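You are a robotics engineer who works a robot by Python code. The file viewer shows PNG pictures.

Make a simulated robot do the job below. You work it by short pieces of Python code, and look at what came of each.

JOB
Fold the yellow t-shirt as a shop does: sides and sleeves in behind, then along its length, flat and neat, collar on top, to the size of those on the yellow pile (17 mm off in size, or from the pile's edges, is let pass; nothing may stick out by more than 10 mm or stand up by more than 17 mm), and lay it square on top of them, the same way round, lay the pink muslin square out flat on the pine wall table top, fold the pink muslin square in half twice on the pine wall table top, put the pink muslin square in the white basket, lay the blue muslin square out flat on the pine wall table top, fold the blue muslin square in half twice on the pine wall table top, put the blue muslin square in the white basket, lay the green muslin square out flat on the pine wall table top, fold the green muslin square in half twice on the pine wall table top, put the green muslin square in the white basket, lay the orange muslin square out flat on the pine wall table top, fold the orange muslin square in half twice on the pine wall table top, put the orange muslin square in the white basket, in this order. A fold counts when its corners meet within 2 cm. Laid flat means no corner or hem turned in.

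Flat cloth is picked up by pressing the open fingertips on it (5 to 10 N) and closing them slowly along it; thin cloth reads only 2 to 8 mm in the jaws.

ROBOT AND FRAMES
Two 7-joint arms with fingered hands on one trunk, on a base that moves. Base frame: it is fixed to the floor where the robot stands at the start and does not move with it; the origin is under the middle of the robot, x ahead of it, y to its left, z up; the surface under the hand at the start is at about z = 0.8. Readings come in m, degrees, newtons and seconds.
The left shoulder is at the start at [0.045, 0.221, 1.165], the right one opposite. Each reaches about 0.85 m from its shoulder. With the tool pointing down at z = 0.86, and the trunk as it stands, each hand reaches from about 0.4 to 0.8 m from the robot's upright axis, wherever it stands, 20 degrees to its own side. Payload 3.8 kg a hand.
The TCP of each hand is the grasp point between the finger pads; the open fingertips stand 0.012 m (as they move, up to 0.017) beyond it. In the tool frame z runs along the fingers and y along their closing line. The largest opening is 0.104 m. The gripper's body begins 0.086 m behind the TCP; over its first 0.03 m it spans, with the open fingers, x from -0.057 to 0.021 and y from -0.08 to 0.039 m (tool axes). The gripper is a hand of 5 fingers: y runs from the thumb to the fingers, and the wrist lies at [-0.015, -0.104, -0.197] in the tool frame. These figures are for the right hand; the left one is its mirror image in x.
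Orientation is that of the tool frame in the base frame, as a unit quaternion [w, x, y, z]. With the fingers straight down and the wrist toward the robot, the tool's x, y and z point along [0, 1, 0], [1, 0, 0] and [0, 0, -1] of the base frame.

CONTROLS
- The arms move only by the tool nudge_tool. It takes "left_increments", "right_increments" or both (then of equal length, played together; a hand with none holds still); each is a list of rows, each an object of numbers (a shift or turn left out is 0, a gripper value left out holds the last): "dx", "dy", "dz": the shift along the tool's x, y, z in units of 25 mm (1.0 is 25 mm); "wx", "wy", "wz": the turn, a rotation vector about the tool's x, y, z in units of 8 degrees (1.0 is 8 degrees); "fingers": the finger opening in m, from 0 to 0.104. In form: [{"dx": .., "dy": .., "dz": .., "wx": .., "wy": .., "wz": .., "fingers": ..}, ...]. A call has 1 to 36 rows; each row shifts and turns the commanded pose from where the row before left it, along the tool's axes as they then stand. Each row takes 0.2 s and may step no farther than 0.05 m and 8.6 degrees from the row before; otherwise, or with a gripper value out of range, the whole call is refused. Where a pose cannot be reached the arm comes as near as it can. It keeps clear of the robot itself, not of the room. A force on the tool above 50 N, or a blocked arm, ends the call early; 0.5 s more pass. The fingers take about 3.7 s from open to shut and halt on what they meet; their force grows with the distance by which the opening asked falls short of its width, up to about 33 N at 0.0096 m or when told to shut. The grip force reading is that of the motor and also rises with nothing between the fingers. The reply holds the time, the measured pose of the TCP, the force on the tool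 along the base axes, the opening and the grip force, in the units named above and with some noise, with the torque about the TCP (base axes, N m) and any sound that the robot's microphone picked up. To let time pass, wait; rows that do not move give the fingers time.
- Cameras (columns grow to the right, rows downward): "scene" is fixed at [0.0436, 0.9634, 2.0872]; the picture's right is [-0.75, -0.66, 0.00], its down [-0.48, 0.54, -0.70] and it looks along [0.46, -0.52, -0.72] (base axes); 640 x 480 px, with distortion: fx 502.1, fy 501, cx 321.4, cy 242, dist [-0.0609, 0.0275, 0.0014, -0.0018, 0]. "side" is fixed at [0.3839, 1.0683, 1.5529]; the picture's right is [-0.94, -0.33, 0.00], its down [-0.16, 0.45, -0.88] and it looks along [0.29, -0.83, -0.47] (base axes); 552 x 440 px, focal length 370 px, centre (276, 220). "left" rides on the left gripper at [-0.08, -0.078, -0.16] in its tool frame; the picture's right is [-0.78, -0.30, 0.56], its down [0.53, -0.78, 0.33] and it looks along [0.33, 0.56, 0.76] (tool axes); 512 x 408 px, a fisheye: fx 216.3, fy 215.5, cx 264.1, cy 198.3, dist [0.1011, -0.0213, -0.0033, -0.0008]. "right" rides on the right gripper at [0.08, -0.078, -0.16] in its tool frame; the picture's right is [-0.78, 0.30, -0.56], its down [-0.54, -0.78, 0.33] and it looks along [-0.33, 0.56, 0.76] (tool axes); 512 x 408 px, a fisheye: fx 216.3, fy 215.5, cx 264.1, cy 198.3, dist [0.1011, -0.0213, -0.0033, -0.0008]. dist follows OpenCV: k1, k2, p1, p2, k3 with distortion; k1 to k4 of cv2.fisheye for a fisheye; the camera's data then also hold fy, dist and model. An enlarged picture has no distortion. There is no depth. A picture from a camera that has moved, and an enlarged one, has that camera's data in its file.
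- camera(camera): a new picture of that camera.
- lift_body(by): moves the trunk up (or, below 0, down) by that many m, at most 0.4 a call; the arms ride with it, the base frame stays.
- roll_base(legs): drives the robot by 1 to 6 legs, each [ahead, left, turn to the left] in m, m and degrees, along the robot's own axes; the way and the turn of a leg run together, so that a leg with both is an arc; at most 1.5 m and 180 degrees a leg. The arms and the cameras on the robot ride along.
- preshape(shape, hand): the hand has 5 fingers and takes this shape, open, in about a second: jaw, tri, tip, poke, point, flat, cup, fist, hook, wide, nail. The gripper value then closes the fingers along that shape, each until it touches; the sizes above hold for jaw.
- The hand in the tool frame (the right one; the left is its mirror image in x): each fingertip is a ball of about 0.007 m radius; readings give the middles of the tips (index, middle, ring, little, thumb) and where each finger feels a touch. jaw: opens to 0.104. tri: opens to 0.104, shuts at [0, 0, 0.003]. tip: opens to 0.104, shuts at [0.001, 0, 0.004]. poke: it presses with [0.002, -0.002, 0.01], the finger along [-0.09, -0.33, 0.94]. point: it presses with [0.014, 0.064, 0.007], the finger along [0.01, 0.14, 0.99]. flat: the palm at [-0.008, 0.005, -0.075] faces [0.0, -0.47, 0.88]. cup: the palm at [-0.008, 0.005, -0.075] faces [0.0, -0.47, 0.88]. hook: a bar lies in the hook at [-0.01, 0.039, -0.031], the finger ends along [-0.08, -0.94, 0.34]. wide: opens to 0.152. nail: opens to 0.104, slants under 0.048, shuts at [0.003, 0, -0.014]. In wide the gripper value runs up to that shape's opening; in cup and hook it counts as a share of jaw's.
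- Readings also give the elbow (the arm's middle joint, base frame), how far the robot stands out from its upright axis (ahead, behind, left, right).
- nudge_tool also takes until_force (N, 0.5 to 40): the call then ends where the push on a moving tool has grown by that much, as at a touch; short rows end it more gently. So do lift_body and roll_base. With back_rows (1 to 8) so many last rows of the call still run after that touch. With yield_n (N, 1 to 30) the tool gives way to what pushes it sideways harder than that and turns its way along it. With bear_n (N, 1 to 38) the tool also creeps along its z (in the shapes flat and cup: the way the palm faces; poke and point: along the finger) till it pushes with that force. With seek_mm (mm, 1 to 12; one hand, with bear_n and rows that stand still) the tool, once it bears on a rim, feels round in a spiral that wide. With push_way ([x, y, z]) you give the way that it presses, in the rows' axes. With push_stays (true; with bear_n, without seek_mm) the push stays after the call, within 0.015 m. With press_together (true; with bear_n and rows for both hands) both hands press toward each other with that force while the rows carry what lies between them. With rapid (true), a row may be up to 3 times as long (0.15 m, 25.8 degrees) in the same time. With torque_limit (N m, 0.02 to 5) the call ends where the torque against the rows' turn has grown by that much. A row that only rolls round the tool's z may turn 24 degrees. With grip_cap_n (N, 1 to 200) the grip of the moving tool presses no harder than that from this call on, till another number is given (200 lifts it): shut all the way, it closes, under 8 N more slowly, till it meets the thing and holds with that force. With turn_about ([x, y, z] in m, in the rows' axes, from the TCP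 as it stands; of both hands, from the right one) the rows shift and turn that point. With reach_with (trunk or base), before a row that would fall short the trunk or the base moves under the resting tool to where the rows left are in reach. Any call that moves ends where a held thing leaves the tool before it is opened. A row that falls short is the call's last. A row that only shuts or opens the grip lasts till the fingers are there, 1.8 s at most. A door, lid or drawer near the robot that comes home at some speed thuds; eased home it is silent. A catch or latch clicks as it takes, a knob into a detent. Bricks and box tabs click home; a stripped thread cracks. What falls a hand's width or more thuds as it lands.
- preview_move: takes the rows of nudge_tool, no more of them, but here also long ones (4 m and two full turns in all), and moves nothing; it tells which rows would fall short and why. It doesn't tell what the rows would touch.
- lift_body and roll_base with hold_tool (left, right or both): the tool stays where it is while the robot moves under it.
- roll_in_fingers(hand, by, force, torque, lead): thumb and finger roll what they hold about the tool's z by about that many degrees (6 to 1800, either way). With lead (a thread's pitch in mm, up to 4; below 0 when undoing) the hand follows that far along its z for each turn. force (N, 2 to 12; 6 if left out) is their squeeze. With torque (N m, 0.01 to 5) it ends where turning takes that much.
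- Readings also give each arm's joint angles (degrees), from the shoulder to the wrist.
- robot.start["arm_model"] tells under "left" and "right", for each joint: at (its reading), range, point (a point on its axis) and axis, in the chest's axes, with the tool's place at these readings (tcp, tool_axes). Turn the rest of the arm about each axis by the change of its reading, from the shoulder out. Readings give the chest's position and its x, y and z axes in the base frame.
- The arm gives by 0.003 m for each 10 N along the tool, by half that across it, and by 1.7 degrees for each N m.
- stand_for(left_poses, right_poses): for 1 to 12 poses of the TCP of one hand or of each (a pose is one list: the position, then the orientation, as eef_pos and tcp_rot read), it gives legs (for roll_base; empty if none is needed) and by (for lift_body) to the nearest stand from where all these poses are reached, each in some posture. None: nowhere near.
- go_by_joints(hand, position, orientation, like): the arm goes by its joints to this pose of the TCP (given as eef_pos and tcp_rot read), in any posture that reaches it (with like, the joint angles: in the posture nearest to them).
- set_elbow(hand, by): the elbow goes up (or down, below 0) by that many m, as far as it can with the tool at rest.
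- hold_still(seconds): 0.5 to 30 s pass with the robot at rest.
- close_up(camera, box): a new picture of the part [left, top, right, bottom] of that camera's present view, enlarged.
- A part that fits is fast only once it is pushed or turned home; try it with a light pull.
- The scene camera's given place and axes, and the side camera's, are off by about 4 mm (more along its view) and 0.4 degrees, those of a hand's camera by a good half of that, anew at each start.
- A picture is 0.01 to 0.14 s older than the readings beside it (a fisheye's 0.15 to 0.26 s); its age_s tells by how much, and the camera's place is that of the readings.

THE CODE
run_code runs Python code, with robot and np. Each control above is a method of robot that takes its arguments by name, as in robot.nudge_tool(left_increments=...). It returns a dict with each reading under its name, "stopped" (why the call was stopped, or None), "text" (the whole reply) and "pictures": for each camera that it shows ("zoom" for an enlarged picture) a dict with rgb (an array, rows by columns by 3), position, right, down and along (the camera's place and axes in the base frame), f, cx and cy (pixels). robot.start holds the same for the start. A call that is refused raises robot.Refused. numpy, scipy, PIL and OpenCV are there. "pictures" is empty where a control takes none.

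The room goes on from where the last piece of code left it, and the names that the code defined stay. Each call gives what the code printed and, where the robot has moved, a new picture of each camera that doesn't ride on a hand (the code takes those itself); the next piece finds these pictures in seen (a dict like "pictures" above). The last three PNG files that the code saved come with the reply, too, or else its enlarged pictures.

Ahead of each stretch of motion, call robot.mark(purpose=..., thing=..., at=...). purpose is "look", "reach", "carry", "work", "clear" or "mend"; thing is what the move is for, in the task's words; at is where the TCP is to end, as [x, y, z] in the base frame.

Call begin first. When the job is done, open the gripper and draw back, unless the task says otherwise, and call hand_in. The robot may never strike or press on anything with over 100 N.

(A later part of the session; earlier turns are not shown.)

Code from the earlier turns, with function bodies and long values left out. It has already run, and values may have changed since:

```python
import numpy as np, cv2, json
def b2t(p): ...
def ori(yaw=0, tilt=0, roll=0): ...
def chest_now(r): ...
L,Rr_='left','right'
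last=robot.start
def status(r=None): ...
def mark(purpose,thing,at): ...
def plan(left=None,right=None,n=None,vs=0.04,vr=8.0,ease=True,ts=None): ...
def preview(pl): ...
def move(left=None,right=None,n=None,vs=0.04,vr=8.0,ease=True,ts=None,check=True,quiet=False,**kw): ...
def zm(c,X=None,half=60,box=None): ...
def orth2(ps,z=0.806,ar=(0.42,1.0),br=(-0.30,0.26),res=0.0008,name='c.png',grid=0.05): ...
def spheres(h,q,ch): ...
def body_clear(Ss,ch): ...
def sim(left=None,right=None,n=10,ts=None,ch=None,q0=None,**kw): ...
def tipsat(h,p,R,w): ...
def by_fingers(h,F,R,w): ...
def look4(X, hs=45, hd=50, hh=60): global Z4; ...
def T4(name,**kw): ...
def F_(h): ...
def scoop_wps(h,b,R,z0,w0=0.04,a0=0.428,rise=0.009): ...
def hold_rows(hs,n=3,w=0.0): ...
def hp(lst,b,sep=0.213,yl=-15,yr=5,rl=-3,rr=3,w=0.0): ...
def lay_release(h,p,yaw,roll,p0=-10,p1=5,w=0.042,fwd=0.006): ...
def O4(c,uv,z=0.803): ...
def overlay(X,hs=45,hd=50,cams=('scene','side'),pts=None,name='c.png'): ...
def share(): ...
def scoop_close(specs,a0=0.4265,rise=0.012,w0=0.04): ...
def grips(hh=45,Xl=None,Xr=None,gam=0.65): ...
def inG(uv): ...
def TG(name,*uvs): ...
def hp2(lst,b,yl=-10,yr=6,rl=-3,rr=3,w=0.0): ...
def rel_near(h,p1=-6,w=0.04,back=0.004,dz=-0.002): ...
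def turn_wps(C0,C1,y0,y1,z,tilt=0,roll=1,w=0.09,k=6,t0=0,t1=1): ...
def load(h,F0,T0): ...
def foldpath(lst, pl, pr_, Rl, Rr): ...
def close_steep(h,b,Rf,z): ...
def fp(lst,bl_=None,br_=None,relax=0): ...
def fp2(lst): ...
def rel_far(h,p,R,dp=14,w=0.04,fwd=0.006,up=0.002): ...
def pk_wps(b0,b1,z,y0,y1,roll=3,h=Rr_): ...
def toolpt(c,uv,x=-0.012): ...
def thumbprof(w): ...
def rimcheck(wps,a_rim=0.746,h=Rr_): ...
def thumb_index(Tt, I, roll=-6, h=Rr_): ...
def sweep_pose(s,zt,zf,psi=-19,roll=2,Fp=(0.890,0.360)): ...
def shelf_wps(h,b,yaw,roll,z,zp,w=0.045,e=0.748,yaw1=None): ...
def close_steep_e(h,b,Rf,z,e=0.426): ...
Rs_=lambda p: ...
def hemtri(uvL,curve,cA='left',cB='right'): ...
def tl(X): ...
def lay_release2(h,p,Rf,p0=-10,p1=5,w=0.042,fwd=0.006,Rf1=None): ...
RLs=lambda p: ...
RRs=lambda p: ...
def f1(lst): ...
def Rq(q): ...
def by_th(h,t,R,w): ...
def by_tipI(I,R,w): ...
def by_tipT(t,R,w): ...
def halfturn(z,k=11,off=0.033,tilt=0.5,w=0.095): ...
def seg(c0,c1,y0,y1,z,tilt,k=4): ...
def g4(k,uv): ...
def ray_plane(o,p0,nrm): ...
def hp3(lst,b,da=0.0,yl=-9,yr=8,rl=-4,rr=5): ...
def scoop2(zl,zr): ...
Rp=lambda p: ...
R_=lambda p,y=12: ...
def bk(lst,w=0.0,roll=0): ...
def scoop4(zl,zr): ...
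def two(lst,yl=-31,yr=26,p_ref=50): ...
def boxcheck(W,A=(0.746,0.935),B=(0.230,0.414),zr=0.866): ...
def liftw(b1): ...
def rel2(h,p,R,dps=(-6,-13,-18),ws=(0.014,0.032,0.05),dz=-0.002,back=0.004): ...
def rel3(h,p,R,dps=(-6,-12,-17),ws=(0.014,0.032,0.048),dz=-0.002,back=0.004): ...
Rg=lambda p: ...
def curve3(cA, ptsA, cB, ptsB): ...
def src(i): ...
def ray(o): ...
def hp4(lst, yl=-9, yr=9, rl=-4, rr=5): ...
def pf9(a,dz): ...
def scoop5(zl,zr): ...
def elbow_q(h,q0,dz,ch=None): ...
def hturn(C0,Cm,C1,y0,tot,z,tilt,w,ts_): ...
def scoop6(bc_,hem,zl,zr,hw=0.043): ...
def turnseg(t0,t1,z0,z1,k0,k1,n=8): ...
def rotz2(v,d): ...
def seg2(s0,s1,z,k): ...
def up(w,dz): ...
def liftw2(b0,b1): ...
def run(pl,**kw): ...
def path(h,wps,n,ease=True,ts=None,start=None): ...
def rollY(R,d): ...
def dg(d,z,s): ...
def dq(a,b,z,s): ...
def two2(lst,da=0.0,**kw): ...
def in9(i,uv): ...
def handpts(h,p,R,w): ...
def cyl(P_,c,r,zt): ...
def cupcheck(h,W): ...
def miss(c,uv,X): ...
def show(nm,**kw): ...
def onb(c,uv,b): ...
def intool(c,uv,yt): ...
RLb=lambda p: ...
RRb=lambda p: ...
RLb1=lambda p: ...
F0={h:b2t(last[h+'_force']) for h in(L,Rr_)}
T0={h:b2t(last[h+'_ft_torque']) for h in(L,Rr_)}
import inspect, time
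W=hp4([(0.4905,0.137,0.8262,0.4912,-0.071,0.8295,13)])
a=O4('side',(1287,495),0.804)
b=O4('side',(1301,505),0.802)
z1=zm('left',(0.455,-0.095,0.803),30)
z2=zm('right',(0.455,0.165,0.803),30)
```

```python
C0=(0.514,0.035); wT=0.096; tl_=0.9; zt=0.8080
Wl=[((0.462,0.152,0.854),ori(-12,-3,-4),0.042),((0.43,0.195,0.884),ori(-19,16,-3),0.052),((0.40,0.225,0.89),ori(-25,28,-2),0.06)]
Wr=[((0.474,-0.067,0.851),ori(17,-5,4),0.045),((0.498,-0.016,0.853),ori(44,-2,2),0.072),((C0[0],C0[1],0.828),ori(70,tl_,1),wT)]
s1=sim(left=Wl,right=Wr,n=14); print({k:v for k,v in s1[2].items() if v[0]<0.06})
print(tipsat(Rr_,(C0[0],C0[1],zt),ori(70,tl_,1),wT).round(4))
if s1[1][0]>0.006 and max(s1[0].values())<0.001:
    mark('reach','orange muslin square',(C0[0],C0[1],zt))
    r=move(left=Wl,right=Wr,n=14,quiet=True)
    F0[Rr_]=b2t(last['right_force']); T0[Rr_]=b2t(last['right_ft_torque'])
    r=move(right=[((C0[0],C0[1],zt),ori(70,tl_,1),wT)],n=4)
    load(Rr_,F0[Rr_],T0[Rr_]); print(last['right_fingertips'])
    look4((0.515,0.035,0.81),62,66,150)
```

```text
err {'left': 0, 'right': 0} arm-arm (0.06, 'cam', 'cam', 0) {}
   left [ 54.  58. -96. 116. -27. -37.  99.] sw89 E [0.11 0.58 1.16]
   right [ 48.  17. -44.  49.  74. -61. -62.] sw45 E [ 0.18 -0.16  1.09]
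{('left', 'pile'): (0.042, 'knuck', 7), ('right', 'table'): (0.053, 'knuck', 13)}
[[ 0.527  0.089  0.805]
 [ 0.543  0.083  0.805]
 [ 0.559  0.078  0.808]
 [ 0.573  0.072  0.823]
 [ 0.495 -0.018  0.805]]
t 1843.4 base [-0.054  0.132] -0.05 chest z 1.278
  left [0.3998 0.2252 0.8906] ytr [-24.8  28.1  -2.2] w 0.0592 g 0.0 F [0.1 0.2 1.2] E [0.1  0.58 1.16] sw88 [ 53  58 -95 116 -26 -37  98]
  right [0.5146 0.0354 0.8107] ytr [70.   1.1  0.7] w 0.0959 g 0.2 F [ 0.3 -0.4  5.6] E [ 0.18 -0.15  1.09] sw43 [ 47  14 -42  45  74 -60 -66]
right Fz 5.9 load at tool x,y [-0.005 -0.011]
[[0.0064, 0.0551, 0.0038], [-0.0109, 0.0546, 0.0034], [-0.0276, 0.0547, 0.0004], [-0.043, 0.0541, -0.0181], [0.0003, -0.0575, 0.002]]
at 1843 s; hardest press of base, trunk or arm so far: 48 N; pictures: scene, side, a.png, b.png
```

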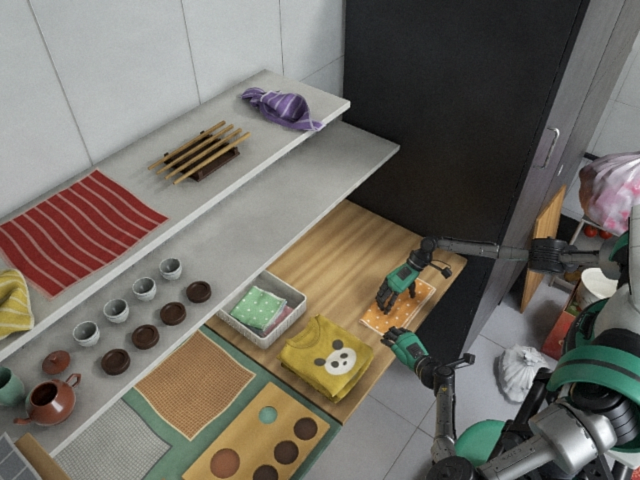

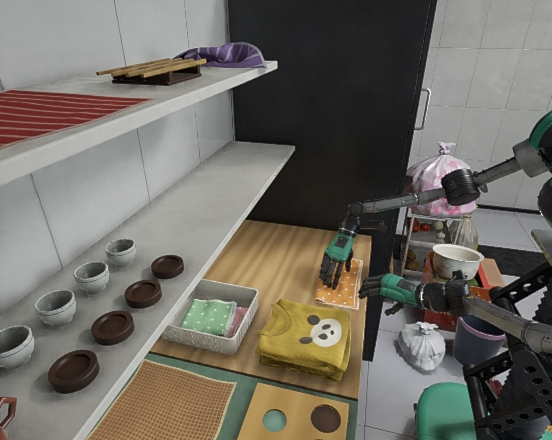

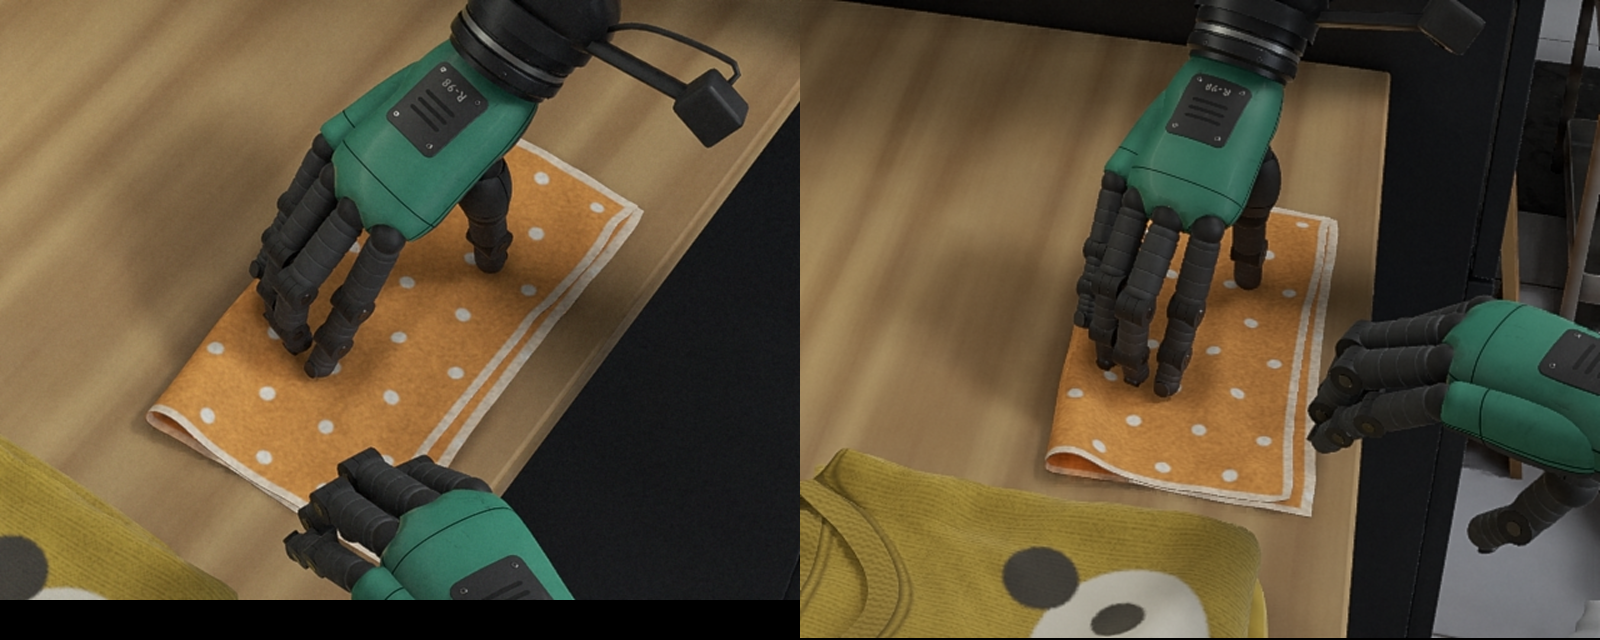

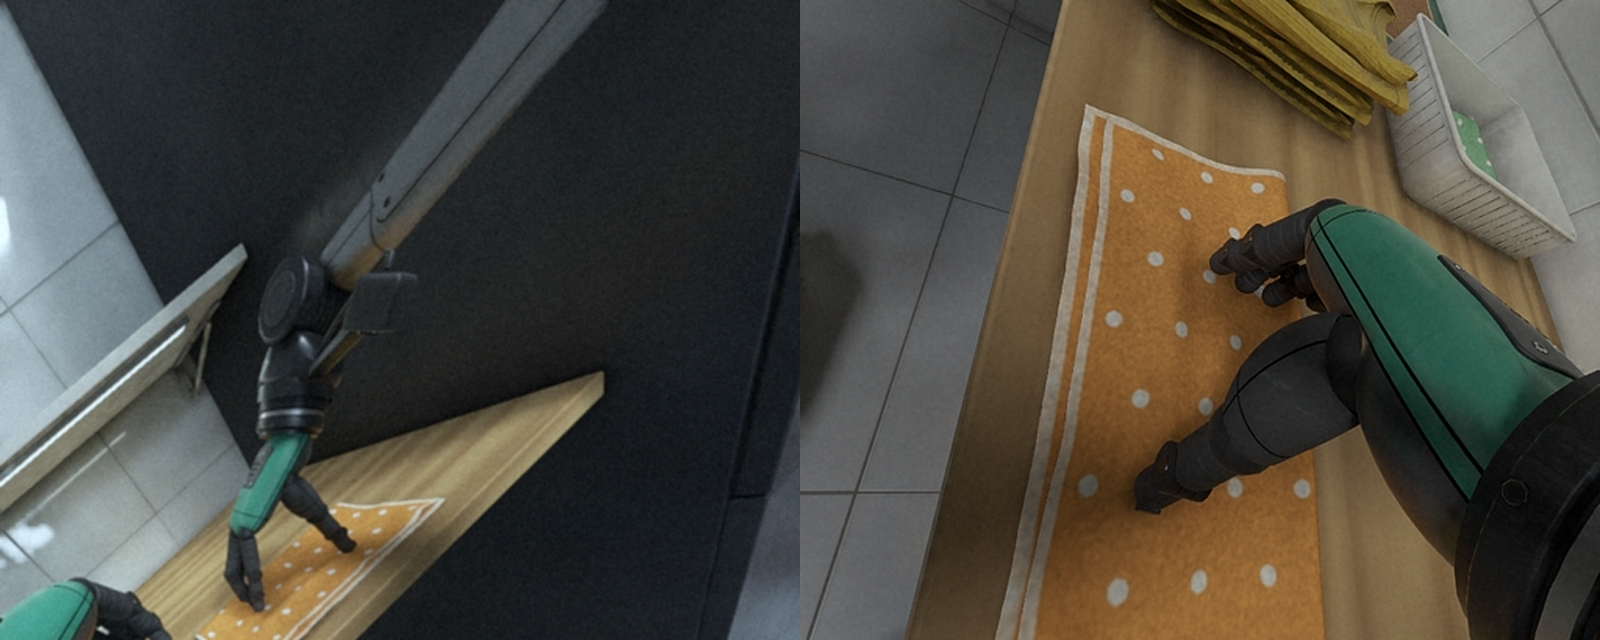

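```python
C1=(0.573,0.050); Y0,Y1=70,-22
def qseg(t0,t1,z,k0,k1):
    out=[]
    for j,t in enumerate(np.linspace(t0,t1,4)[1:]):
        s=min(1,t/0.55); s=s*s*(3-2*s); c=np.array(C0)+(np.array(C1)-np.array(C0))*s
        out.append(((c[0],c[1],z),ori(Y0+(Y1-Y0)*t,k0+(k1-k0)*(j+1)/3,1),wT))
    return out
mark('work','orange muslin square',(C1[0],C1[1],0.81))
for t0,t1,ff in ((0,0.25,0.3),(0.25,0.5,0.3)):
    fz,yy=load(Rr_,F0[Rr_],T0[Rr_])
    k1=tl_+np.clip(yy*fz*1.1,-0.4,0.4); z1=zt+np.clip((fz-6.2)*0.0003,-0.0005,0.001)
    r=move(right=qseg(t0,t1,z1,k1,k1+ff),n=6,ease=False,quiet=True); tl_,zt=k1+ff,z1
    print(tl_,zt,last['right_width'])
fz,yy=load(Rr_,F0[Rr_],T0[Rr_]); status()
look4((0.56,0.05,0.81),62,66,150)
```

```text
right Fz 5.9 load at tool x,y [-0.005 -0.011]
1.1288258662418982 0.80791 0.0914
right Fz 5.0 load at tool x,y [-0.009 -0.018]
1.3291075506940475 0.80755 0.0941
right Fz 9.0 load at tool x,y [-0.009  0.013]
t 1846.9 base [-0.054  0.132] -0.05 chest z 1.278
  left [0.3993 0.2253 0.8909] ytr [-24.8  28.1  -2.2] w 0.0592 g 0.1 F [0.  0.2 1.1] E [0.1  0.58 1.16] sw88 [ 53  58 -95 116 -26 -37  98]
  right [0.5718 0.0507 0.8117] ytr [24.3  1.6  0.7] w 0.0941 g 0.0 F [-1.1 -0.1  8.7] E [ 0.18 -0.13  1.08] sw43 [ 46  11 -47  49  38 -42   0]
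at 1847 s; hardest press of base, trunk or arm so far: 48 N; pictures: scene, side, a.png, b.png
```

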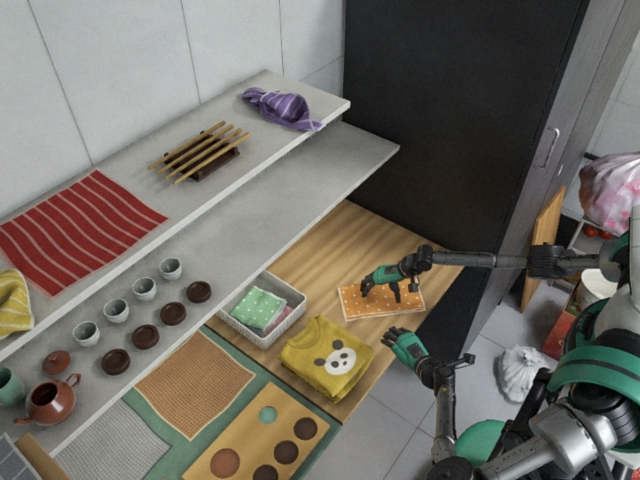

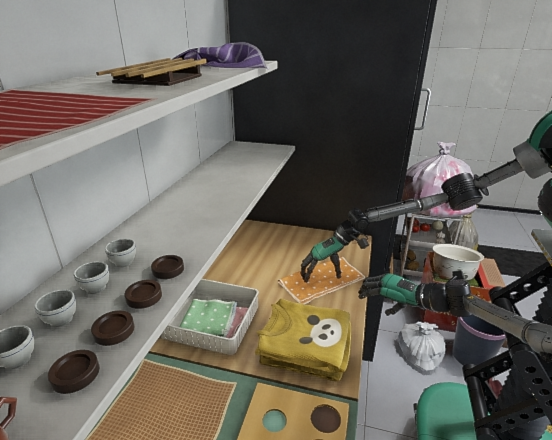

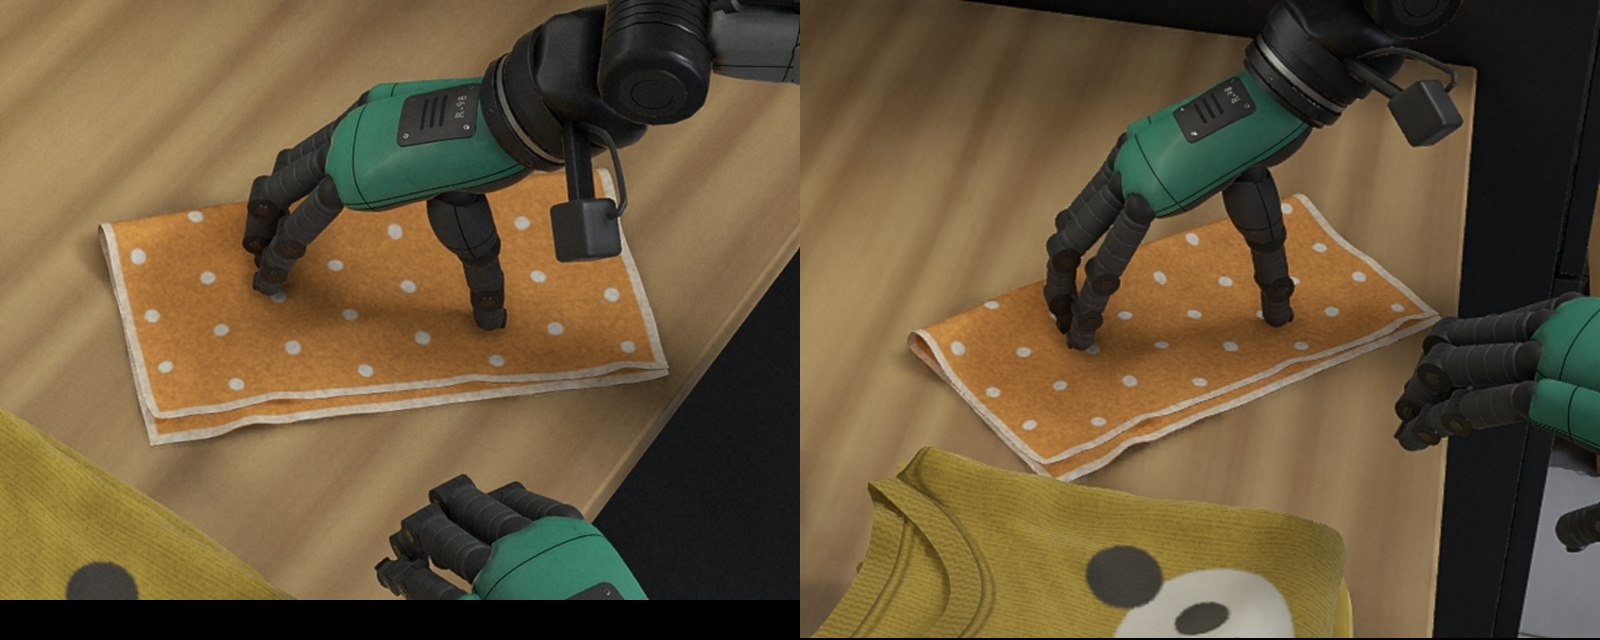

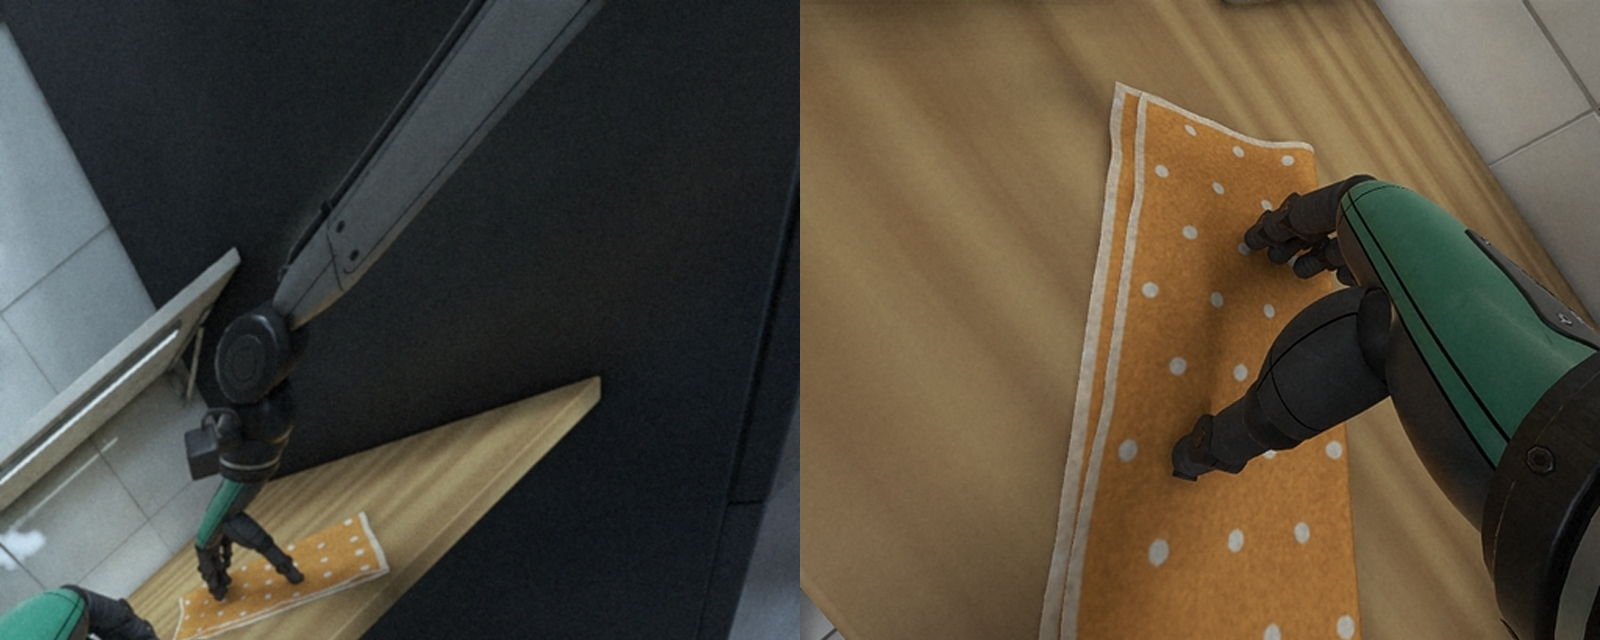

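```python
a=O4('scene',(157,417),0.804); b=O4('scene',(151,445),0.802); print('gap',np.linalg.norm((a-b)[:2]))
c=O4('scene',(669,373),0.802); d=O4('scene',(98,226),0.808); e_=O4('scene',(607,170),0.808)
print('open side',np.degrees(np.arctan2(*(b-c)[[1,0]])),'fold side',np.degrees(np.arctan2(*(d-e_)[[1,0]])),'near end',np.degrees(np.arctan2(*(c-e_)[[1,0]]))-90, 'centre',(b+c+d+e_)/4)
a=O4('right',(1143,91),0.804); b=O4('right',(1117,82),0.802); print('gap',np.linalg.norm((a-b)[:2]))
```

```text
scene (157, 417) [0.6183 0.1776 0.804 ]
scene (151, 445) [0.6118 0.1916 0.802 ]
gap 0.015444837408555285
scene (669, 373) [0.434  0.0008 0.802 ]
scene (98, 226) [0.7097 0.1015 0.808 ]
scene (607, 170) [ 0.5221 -0.0899  0.808 ]
open side 47.022387167814244 fold side 45.55815607403986 near end 44.17621971937575 centre [0.5694 0.051  0.805 ]
right (1143, 91) [0.6214 0.1804 0.804 ]
right (1117, 82) [0.6118 0.1902 0.802 ]
gap 0.013726866561151194
at 1847 s; hardest press of base, trunk or arm so far: 48 N; pictures: none, as the robot has not moved
```

```python
def qseg2(lst,z,k0,k1):
    return [((a,b,z),ori(y,k0+(k1-k0)*(j+1)/len(lst),1),wT) for j,(a,b,y) in enumerate(lst)]
segs=[([(0.574,0.049,16),(0.575,0.048,8),(0.576,0.047,0)],0.15,6),([(0.5765,0.047,-8),(0.577,0.048,-15.5),(0.577,0.055,-21.5),(0.577,0.068,-21.5)],0.1,8)]
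e=sim(right=qseg2(segs[0][0]+segs[1][0],zt,1.4,1.7),n=14); print({k:v for k,v in e[2].items() if v[0]<0.06})
if e[0][Rr_]<0.001 and e[1][0]>0.01:
  for lst,ff,n in segs:
    fz,yy=load(Rr_,F0[Rr_],T0[Rr_])
    k1=tl_+np.clip(yy*fz*1.1,-0.4,0.4); z1=zt+np.clip((fz-6.2)*0.0003,-0.0005,0.001)
    r=move(right=qseg2(lst,z1,k1,k1+ff),n=n,ease=False,quiet=True); tl_,zt=k1+ff,z1
    print(tl_,zt,last['right_width'])
  fz,yy=load(Rr_,F0[Rr_],T0[Rr_]); status()
  look4((0.57,0.06,0.81),62,66,150)
```

```text
err {'right': 0} arm-arm (0.097, 'knuck', 'cam', 13) {}
   right [ 48.  -3. -45.  40.  -6. -57.  65.] sw32 E [ 0.19 -0.05  1.09]
{('left', 'pile'): (0.058, 'knuck', 0), ('right', 'table'): (0.032, 'knuck', 0)}
right Fz 9.0 load at tool x,y [-0.009  0.013]
1.603651815336837 0.8083899999999999 0.0899
right Fz 6.7 load at tool x,y [-0.011  0.026]
1.8958549666154068 0.8085399999999999 0.0878
right Fz 7.7 load at tool x,y [-0.009 -0.016]
t 1851.5 base [-0.054  0.132] -0.05 chest z 1.278
  left [0.3997 0.225  0.8906] ytr [-24.8  28.1  -2.2] w 0.0592 g 0.0 F [0.  0.2 1.1] E [0.1  0.58 1.16] sw89 [ 53  58 -95 116 -26 -37  99]
  right [0.5771 0.0653 0.8117] ytr [-21.8   1.5   0.6] w 0.0878 g 0.0 F [ 0.4 -1.8  7.4] E [ 0.19 -0.06  1.09] sw37 [ 49  -2 -49  41  -2 -59  67]
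at 1858 s; hardest press of base, trunk or arm so far: 48 N; pictures: scene, side, a.png, b.png
```

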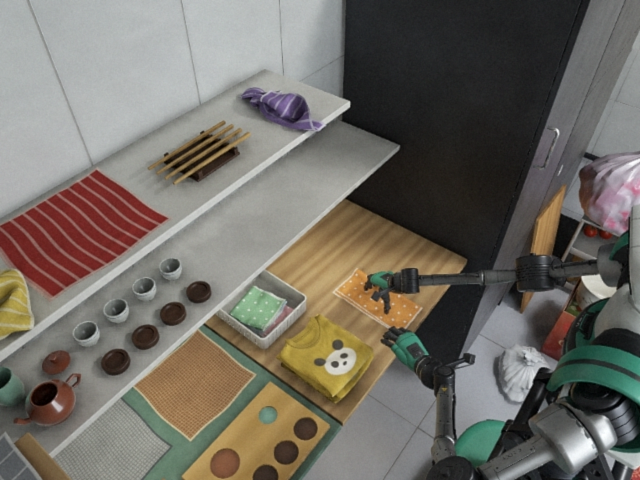

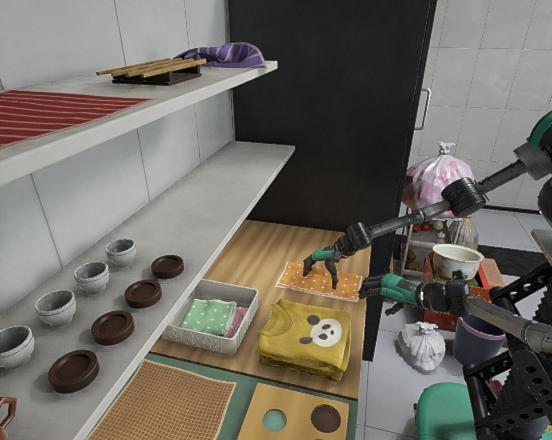

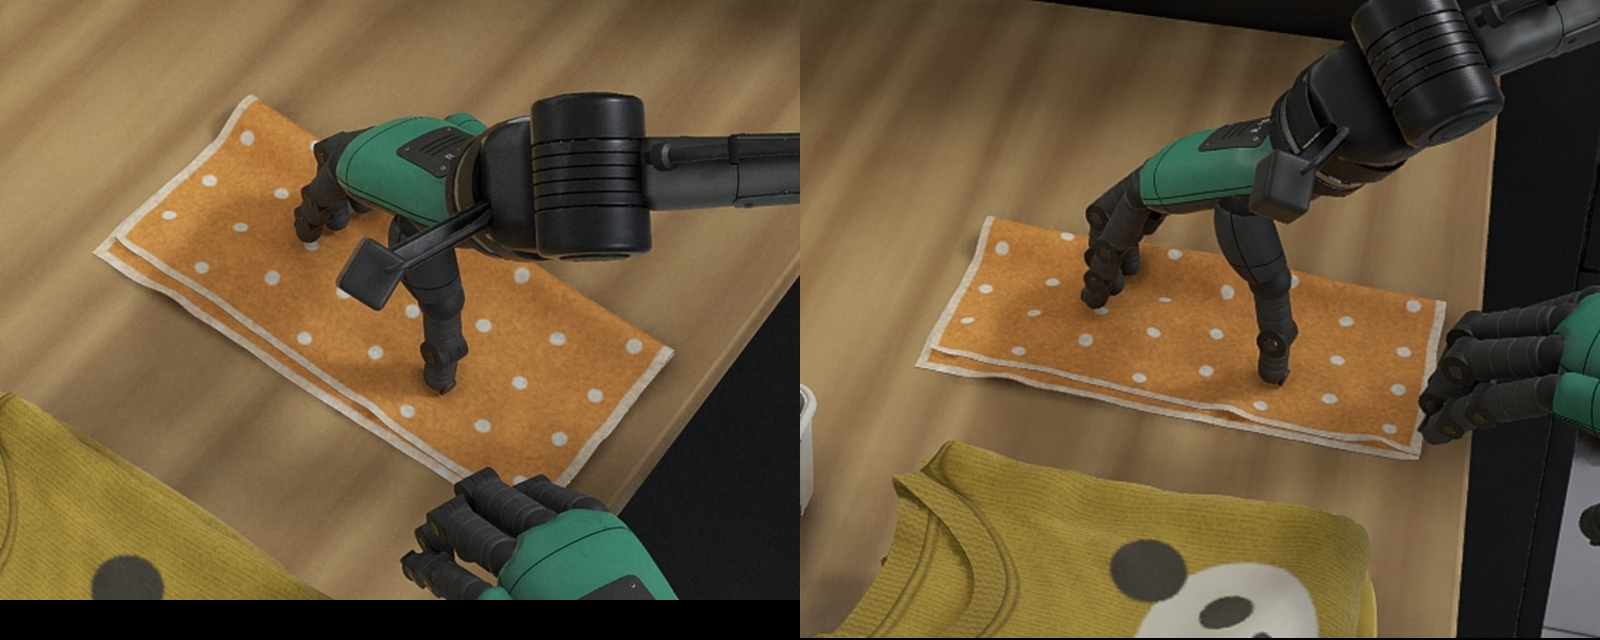

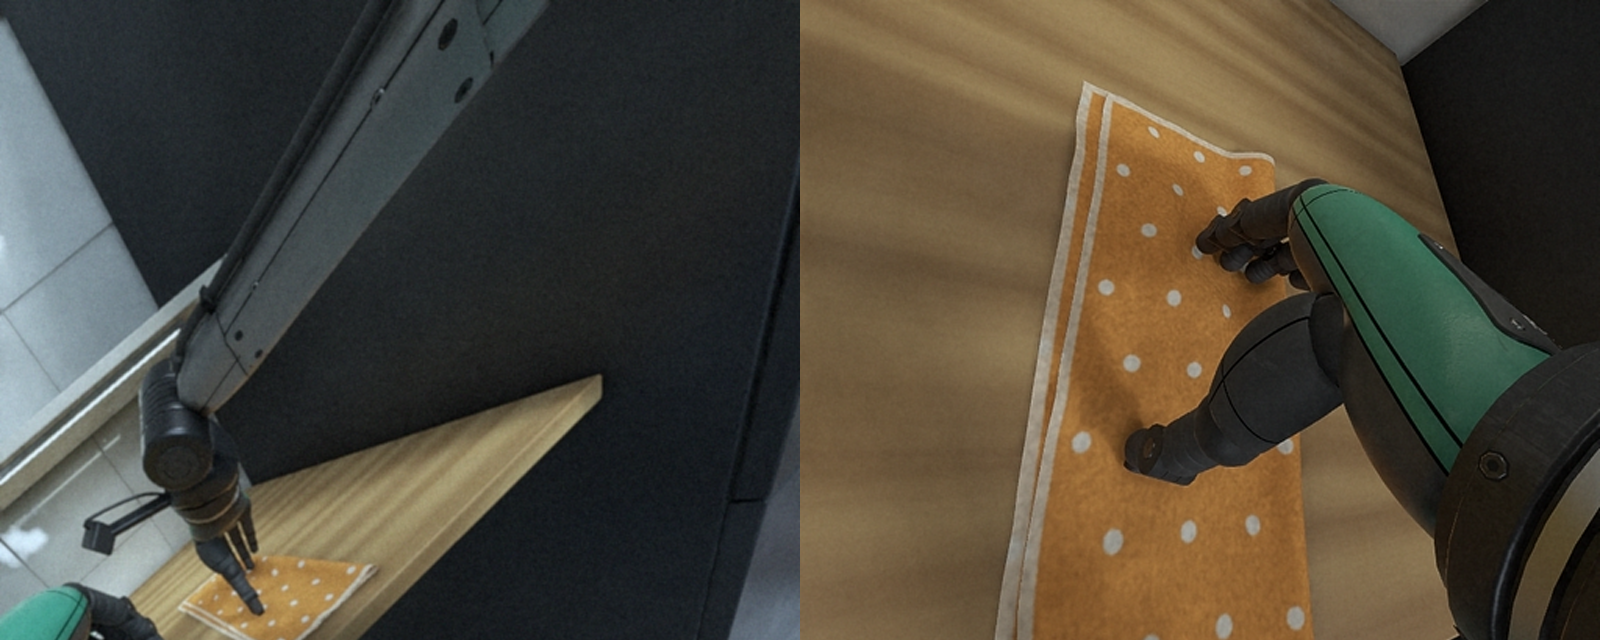

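```python
a=O4('scene',(114,236),0.804); b=O4('scene',(93,252),0.802); print('gap',np.linalg.norm((a-b)[:2]))
a=O4('right',(1109,93),0.804); b2=O4('right',(1085,82),0.802); print('gap',np.linalg.norm((a-b2)[:2]))
FR_=T4('far fold',scene=(250,95),side=(987,216)); FL_=T4('far open',scene=(93,252),side=(916,366))
NR_=T4('near fold',scene=(673,352),side=(1446,302)); NL_=O4('side',(1418,459),0.802); O4('side',(1411,448),0.804)
print('near end angle',np.degrees(np.arctan2(*(NL_-NR_)[[1,0]]))-90,'open side',np.degrees(np.arctan2(*(FL_-NL_)[[1,0]])),'fold side',np.degrees(np.arctan2(*(FR_-NR_)[[1,0]])))
```

```text
scene (114, 236) [0.709  0.1105 0.804 ]
scene (93, 252) [0.7122 0.124  0.802 ]
gap 0.01395370550238032
right (1109, 93) [0.7107 0.1123 0.804 ]
right (1085, 82) [0.7131 0.1255 0.802 ]
gap 0.013492805947087285
far fold [ 0.7047 -0.0042  0.8127] [array([-0.1, -0.2]), array([0.4, 0.2])]
far open [0.7126 0.1234 0.8009] [array([0.2, 0.3]), array([ 0. , -0.1])]
near fold [0.4452 0.0044 0.8086] [array([0.1, 0.1]), array([0.1, 0. ])]
side (1418, 459) [0.4507 0.1306 0.802 ]
side (1411, 448) [0.4547 0.1256 0.804 ]
near end angle -2.5065309486694787 open side -1.590647830036798 fold side -1.9049392791003952
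at 1858 s; hardest press of base, trunk or arm so far: 48 N; pictures: none, as the robot has not moved
```

```python
YL,YR=-27,15
bL,bR=0.104,0.026; aL,aR=0.478,0.472
Wr=[((0.573,0.063,0.843),ori(-17,3,1),0.088),by_fingers(Rr_,(0.545,0.036,0.876),ori(0,24,2),0.08),by_fingers(Rr_,(aR+0.006,bR,0.858),RRs(41),0.073),by_fingers(Rr_,(aR,bR,0.822),RRs(42),0.073)]
Wl=[((0.40,0.222,0.890),ori(-25,28.5,-2),0.062),((0.405,0.195,0.880),ori(-26,33,-2),0.07),by_fingers(L,(aL-0.002,bL+0.014,0.858),RLs(38),0.083),by_fingers(L,(aL,bL,0.818),RLs(38),0.083)]
s1=sim(left=Wl,right=Wr,n=20,ts=[0.18,0.46,0.76,1]); print({k:v for k,v in s1[2].items() if v[0]<0.07})
Wl2,Wr2=scoop5(0.8032,0.8045)
Wl3=close_steep(L,bL+0.002,RLs,0.8038); Wr3=close_steep(Rr_,bR+0.001,RRs,0.8050)
s2=sim(left=Wl2+Wl3,right=Wr2+Wr3,n=24,q0=s1[3]); print({k:v for k,v in s2[2].items() if v[0]<0.07})
print(preview(plan(left=Wl,right=Wr,n=20,ts=[0.18,0.46,0.76,1]))[:400])
```

```text
err {'left': 0.0002, 'right': 0.0001} arm-arm (0.026, 'cam', 'cam', 19) {}
   left [ 40.  29. -91.  80. -61. -37. 123.] sw74 E [0.13 0.47 1.07]
   right [  6.  31. -45.  87. -87. -24. 123.] sw47 E [ 0.   -0.23  1.02]
{('left', 'table'): (0.02, 'knuck', 19), ('left', 'pile'): (0.045, 'knuck', 11), ('right', 'table'): (0.023, 'knuck', 19)}
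err {'left': 0.0001, 'right': 0.0001} arm-arm (0.012, 'cam', 'cam', 23) {('left', 'table'): (0.005, 'knuck', 2), ('right', 'table'): (0.005, 'knuck', 3)}
   left [ 36.  29. -92.  81. -78. -49. 133.] sw71 E [0.12 0.46 1.05]
   right [  4.  34. -50.  88. -99. -34. 135.] sw49 E [-0.01 -0.23  1.02]
{('left', 'table'): (0.005, 'knuck', 2), ('left', 'pile'): (0.066, 'palm', 0), ('right', 'table'): (0.005, 'knuck', 3)}
every row is in reach
at 1860 s; hardest press of base, trunk or arm so far: 48 N; pictures: scene, side
```

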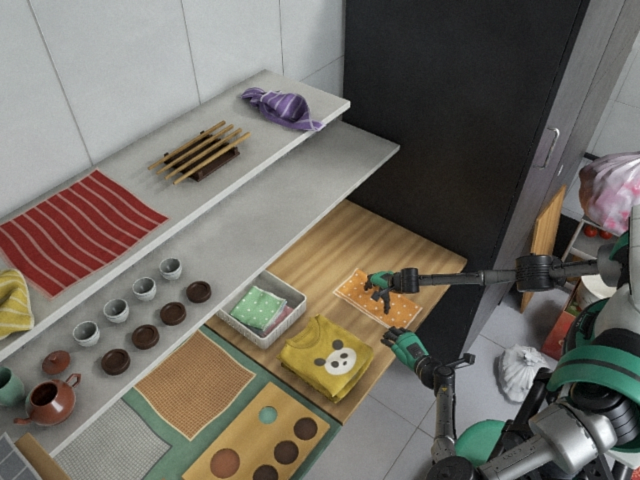

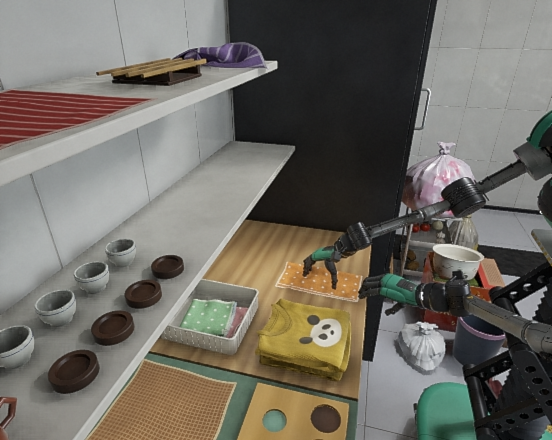

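```python
mark('reach','orange muslin square',Wr2[0][0])
r=move(left=Wl,right=Wr,n=20,ts=[0.18,0.46,0.76,1])
s2=sim(left=Wl2+Wl3,right=Wr2+Wr3,n=24); print({k:v for k,v in s2[2].items() if v[0]<0.07})
Wt_=fp2([(0.418,0.817,0,0,0,0)]) if False else None
print(body_clear(spheres(L,last['left_joint angles'],chest_now(last)),chest_now(last)))
grips(55,Xl=(0.46,0.11,0.8),Xr=(0.45,0.02,0.8))
```

```text
t 1866.0 base [-0.054  0.132] -0.05 chest z 1.278
  left [0.4418 0.1221 0.7904] ytr [-27.4  37.9  -1.5] w 0.0843 g 0.1 F [-0.4  0.3  1.1] E [0.13 0.47 1.07] sw75 [ 41  29 -92  80 -61 -37 123]
  right [0.4371 0.0193 0.7962] ytr [15.  41.8  3.2] w 0.0724 g 0.0 F [ 0.5 -0.1 -0.7] E [ 0.   -0.23  1.02] sw47 [  6  32 -46  87 -86 -25 122]
err {'left': 0.0002, 'right': 0.0001} arm-arm (0.012, 'cam', 'cam', 23) {('left', 'table'): (0.005, 'knuck', 2), ('right', 'table'): (0.005, 'knuck', 3)}
   left [ 36.  29. -93.  81. -78. -49. 133.] sw71 E [0.12 0.46 1.05]
   right [  4.  34. -50.  89. -99. -35. 134.] sw49 E [-0.01 -0.24  1.02]
{('left', 'table'): (0.005, 'knuck', 2), ('left', 'pile'): (0.065, 'palm', 0), ('right', 'table'): (0.005, 'knuck', 3)}
(0.121, 'fore')
at 1866 s; hardest press of base, trunk or arm so far: 48 N; pictures: scene, side, c.png
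```

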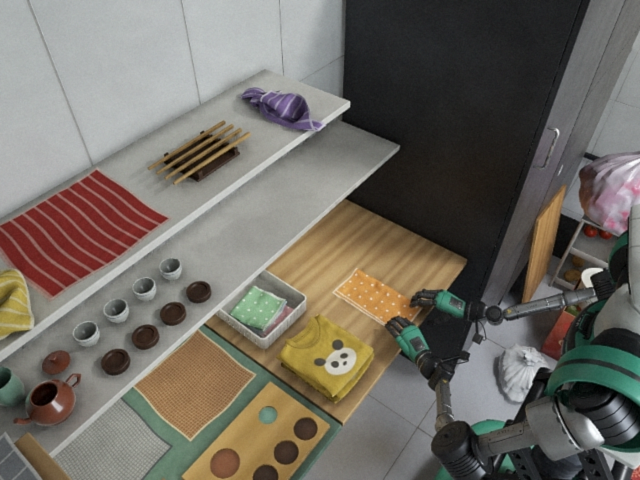

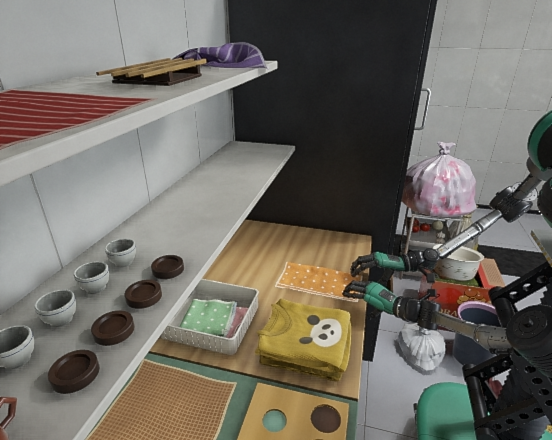

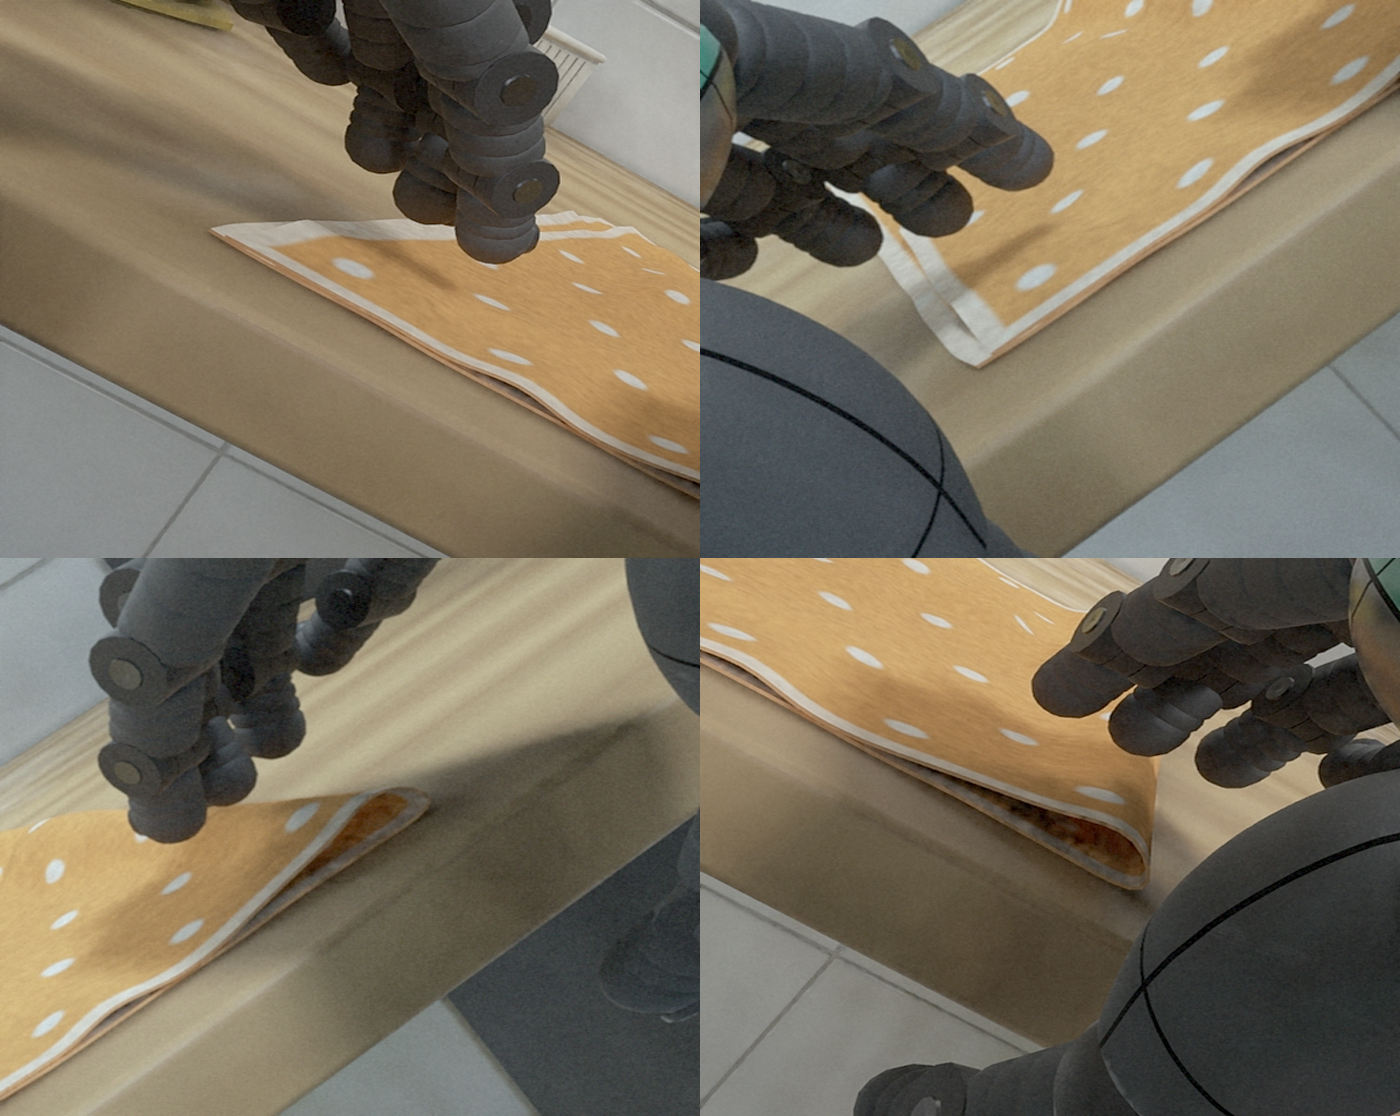

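```python
for h in (L,Rr_): F0[h]=b2t(last[h+'_force']); T0[h]=b2t(last[h+'_ft_torque'])
# dry run of the whole second fold
Rl_s,Rr_s=Wl3[-1][1],Wr3[-1][1]; PL=(Wl3[-1][0][1],-0.002); PR=(Wr3[-1][0][1],0.0)
Wd=fp2([(0.418,0.817,0,0,0,0),(0.420,0.843,-7,0,0,0),(0.421,0.88,-19,0,0,0),(0.416,0.908,-30,0,0,-0.001),(0.452,0.916,-36,0,0,-0.003),(0.489,0.909,-43,0,0,-0.006),(0.526,0.881,-49,0,0,-0.009),(0.553,0.855,-53,0,0,-0.011),(0.574,0.835,-55,0,0,-0.011)])
s3=sim(**Wd,n=30,q0=s2[3]); print({k:v for k,v in s3[2].items() if v[0]<0.07})
r=move(left=Wl2[:1],right=Wr2[:1],n=5,quiet=True)
fl=load(L,F0[L],T0[L])[0]; fr=load(Rr_,F0[Rr_],T0[Rr_])[0]
if 1.2<fl<9 and 1.2<fr<9:
    mark('work','orange muslin square',Wl2[-1][0])
    r=move(left=Wl2[1:],right=Wr2[1:],n=10)
    for h in (L,Rr_): load(h,F0[h],T0[h])
grips(50,Xl=(0.425,0.11,0.8),Xr=(0.425,0.025,0.8))
```

```text
err {'left': 0.0001, 'right': 0.0001} arm-arm (0.012, 'cam', 'cam', 2) {}
   left [ 67.   2. -95.  28. 105. -28.   5.] sw89 E [0.23 0.33 1.15]
   right [ 54.  21. -61.  51.  56. -43.  22.] sw62 E [ 0.2  -0.17  1.12]
{('left', 'table'): (0.039, 'knuck', 29), ('left', 'pile'): (0.065, 'flange', 29), ('right', 'table'): (0.048, 'knuck', 29)}
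left Fz 1.6 load at tool x,y [-0.002  0.022]
right Fz 3.2 load at tool x,y [-0.006  0.021]
t 1869.9 base [-0.054  0.132] -0.05 chest z 1.278
  left [0.4197 0.113  0.7866] ytr [-27.1  58.   -2.2] w 0.0333 g 5.8 F [ 0.4 -0.4  5.3] E [0.12 0.43 1.04] sw75 [ 35  21 -97  64 -90 -59 149]
  right [0.4183 0.0238 0.7877] ytr [15.1 58.1  3.1] w 0.0343 g 10.2 F [ 0.8 -0.5  2.7] E [ 0.02 -0.21  1.01] sw54 [  10   29  -58   73 -113  -49  152]
left Fz 4.2 load at tool x,y [0.012 0.009]
right Fz 3.4 load at tool x,y [-0.014  0.008]
at 1870 s; hardest press of base, trunk or arm so far: 48 N; pictures: scene, side, c.png
```

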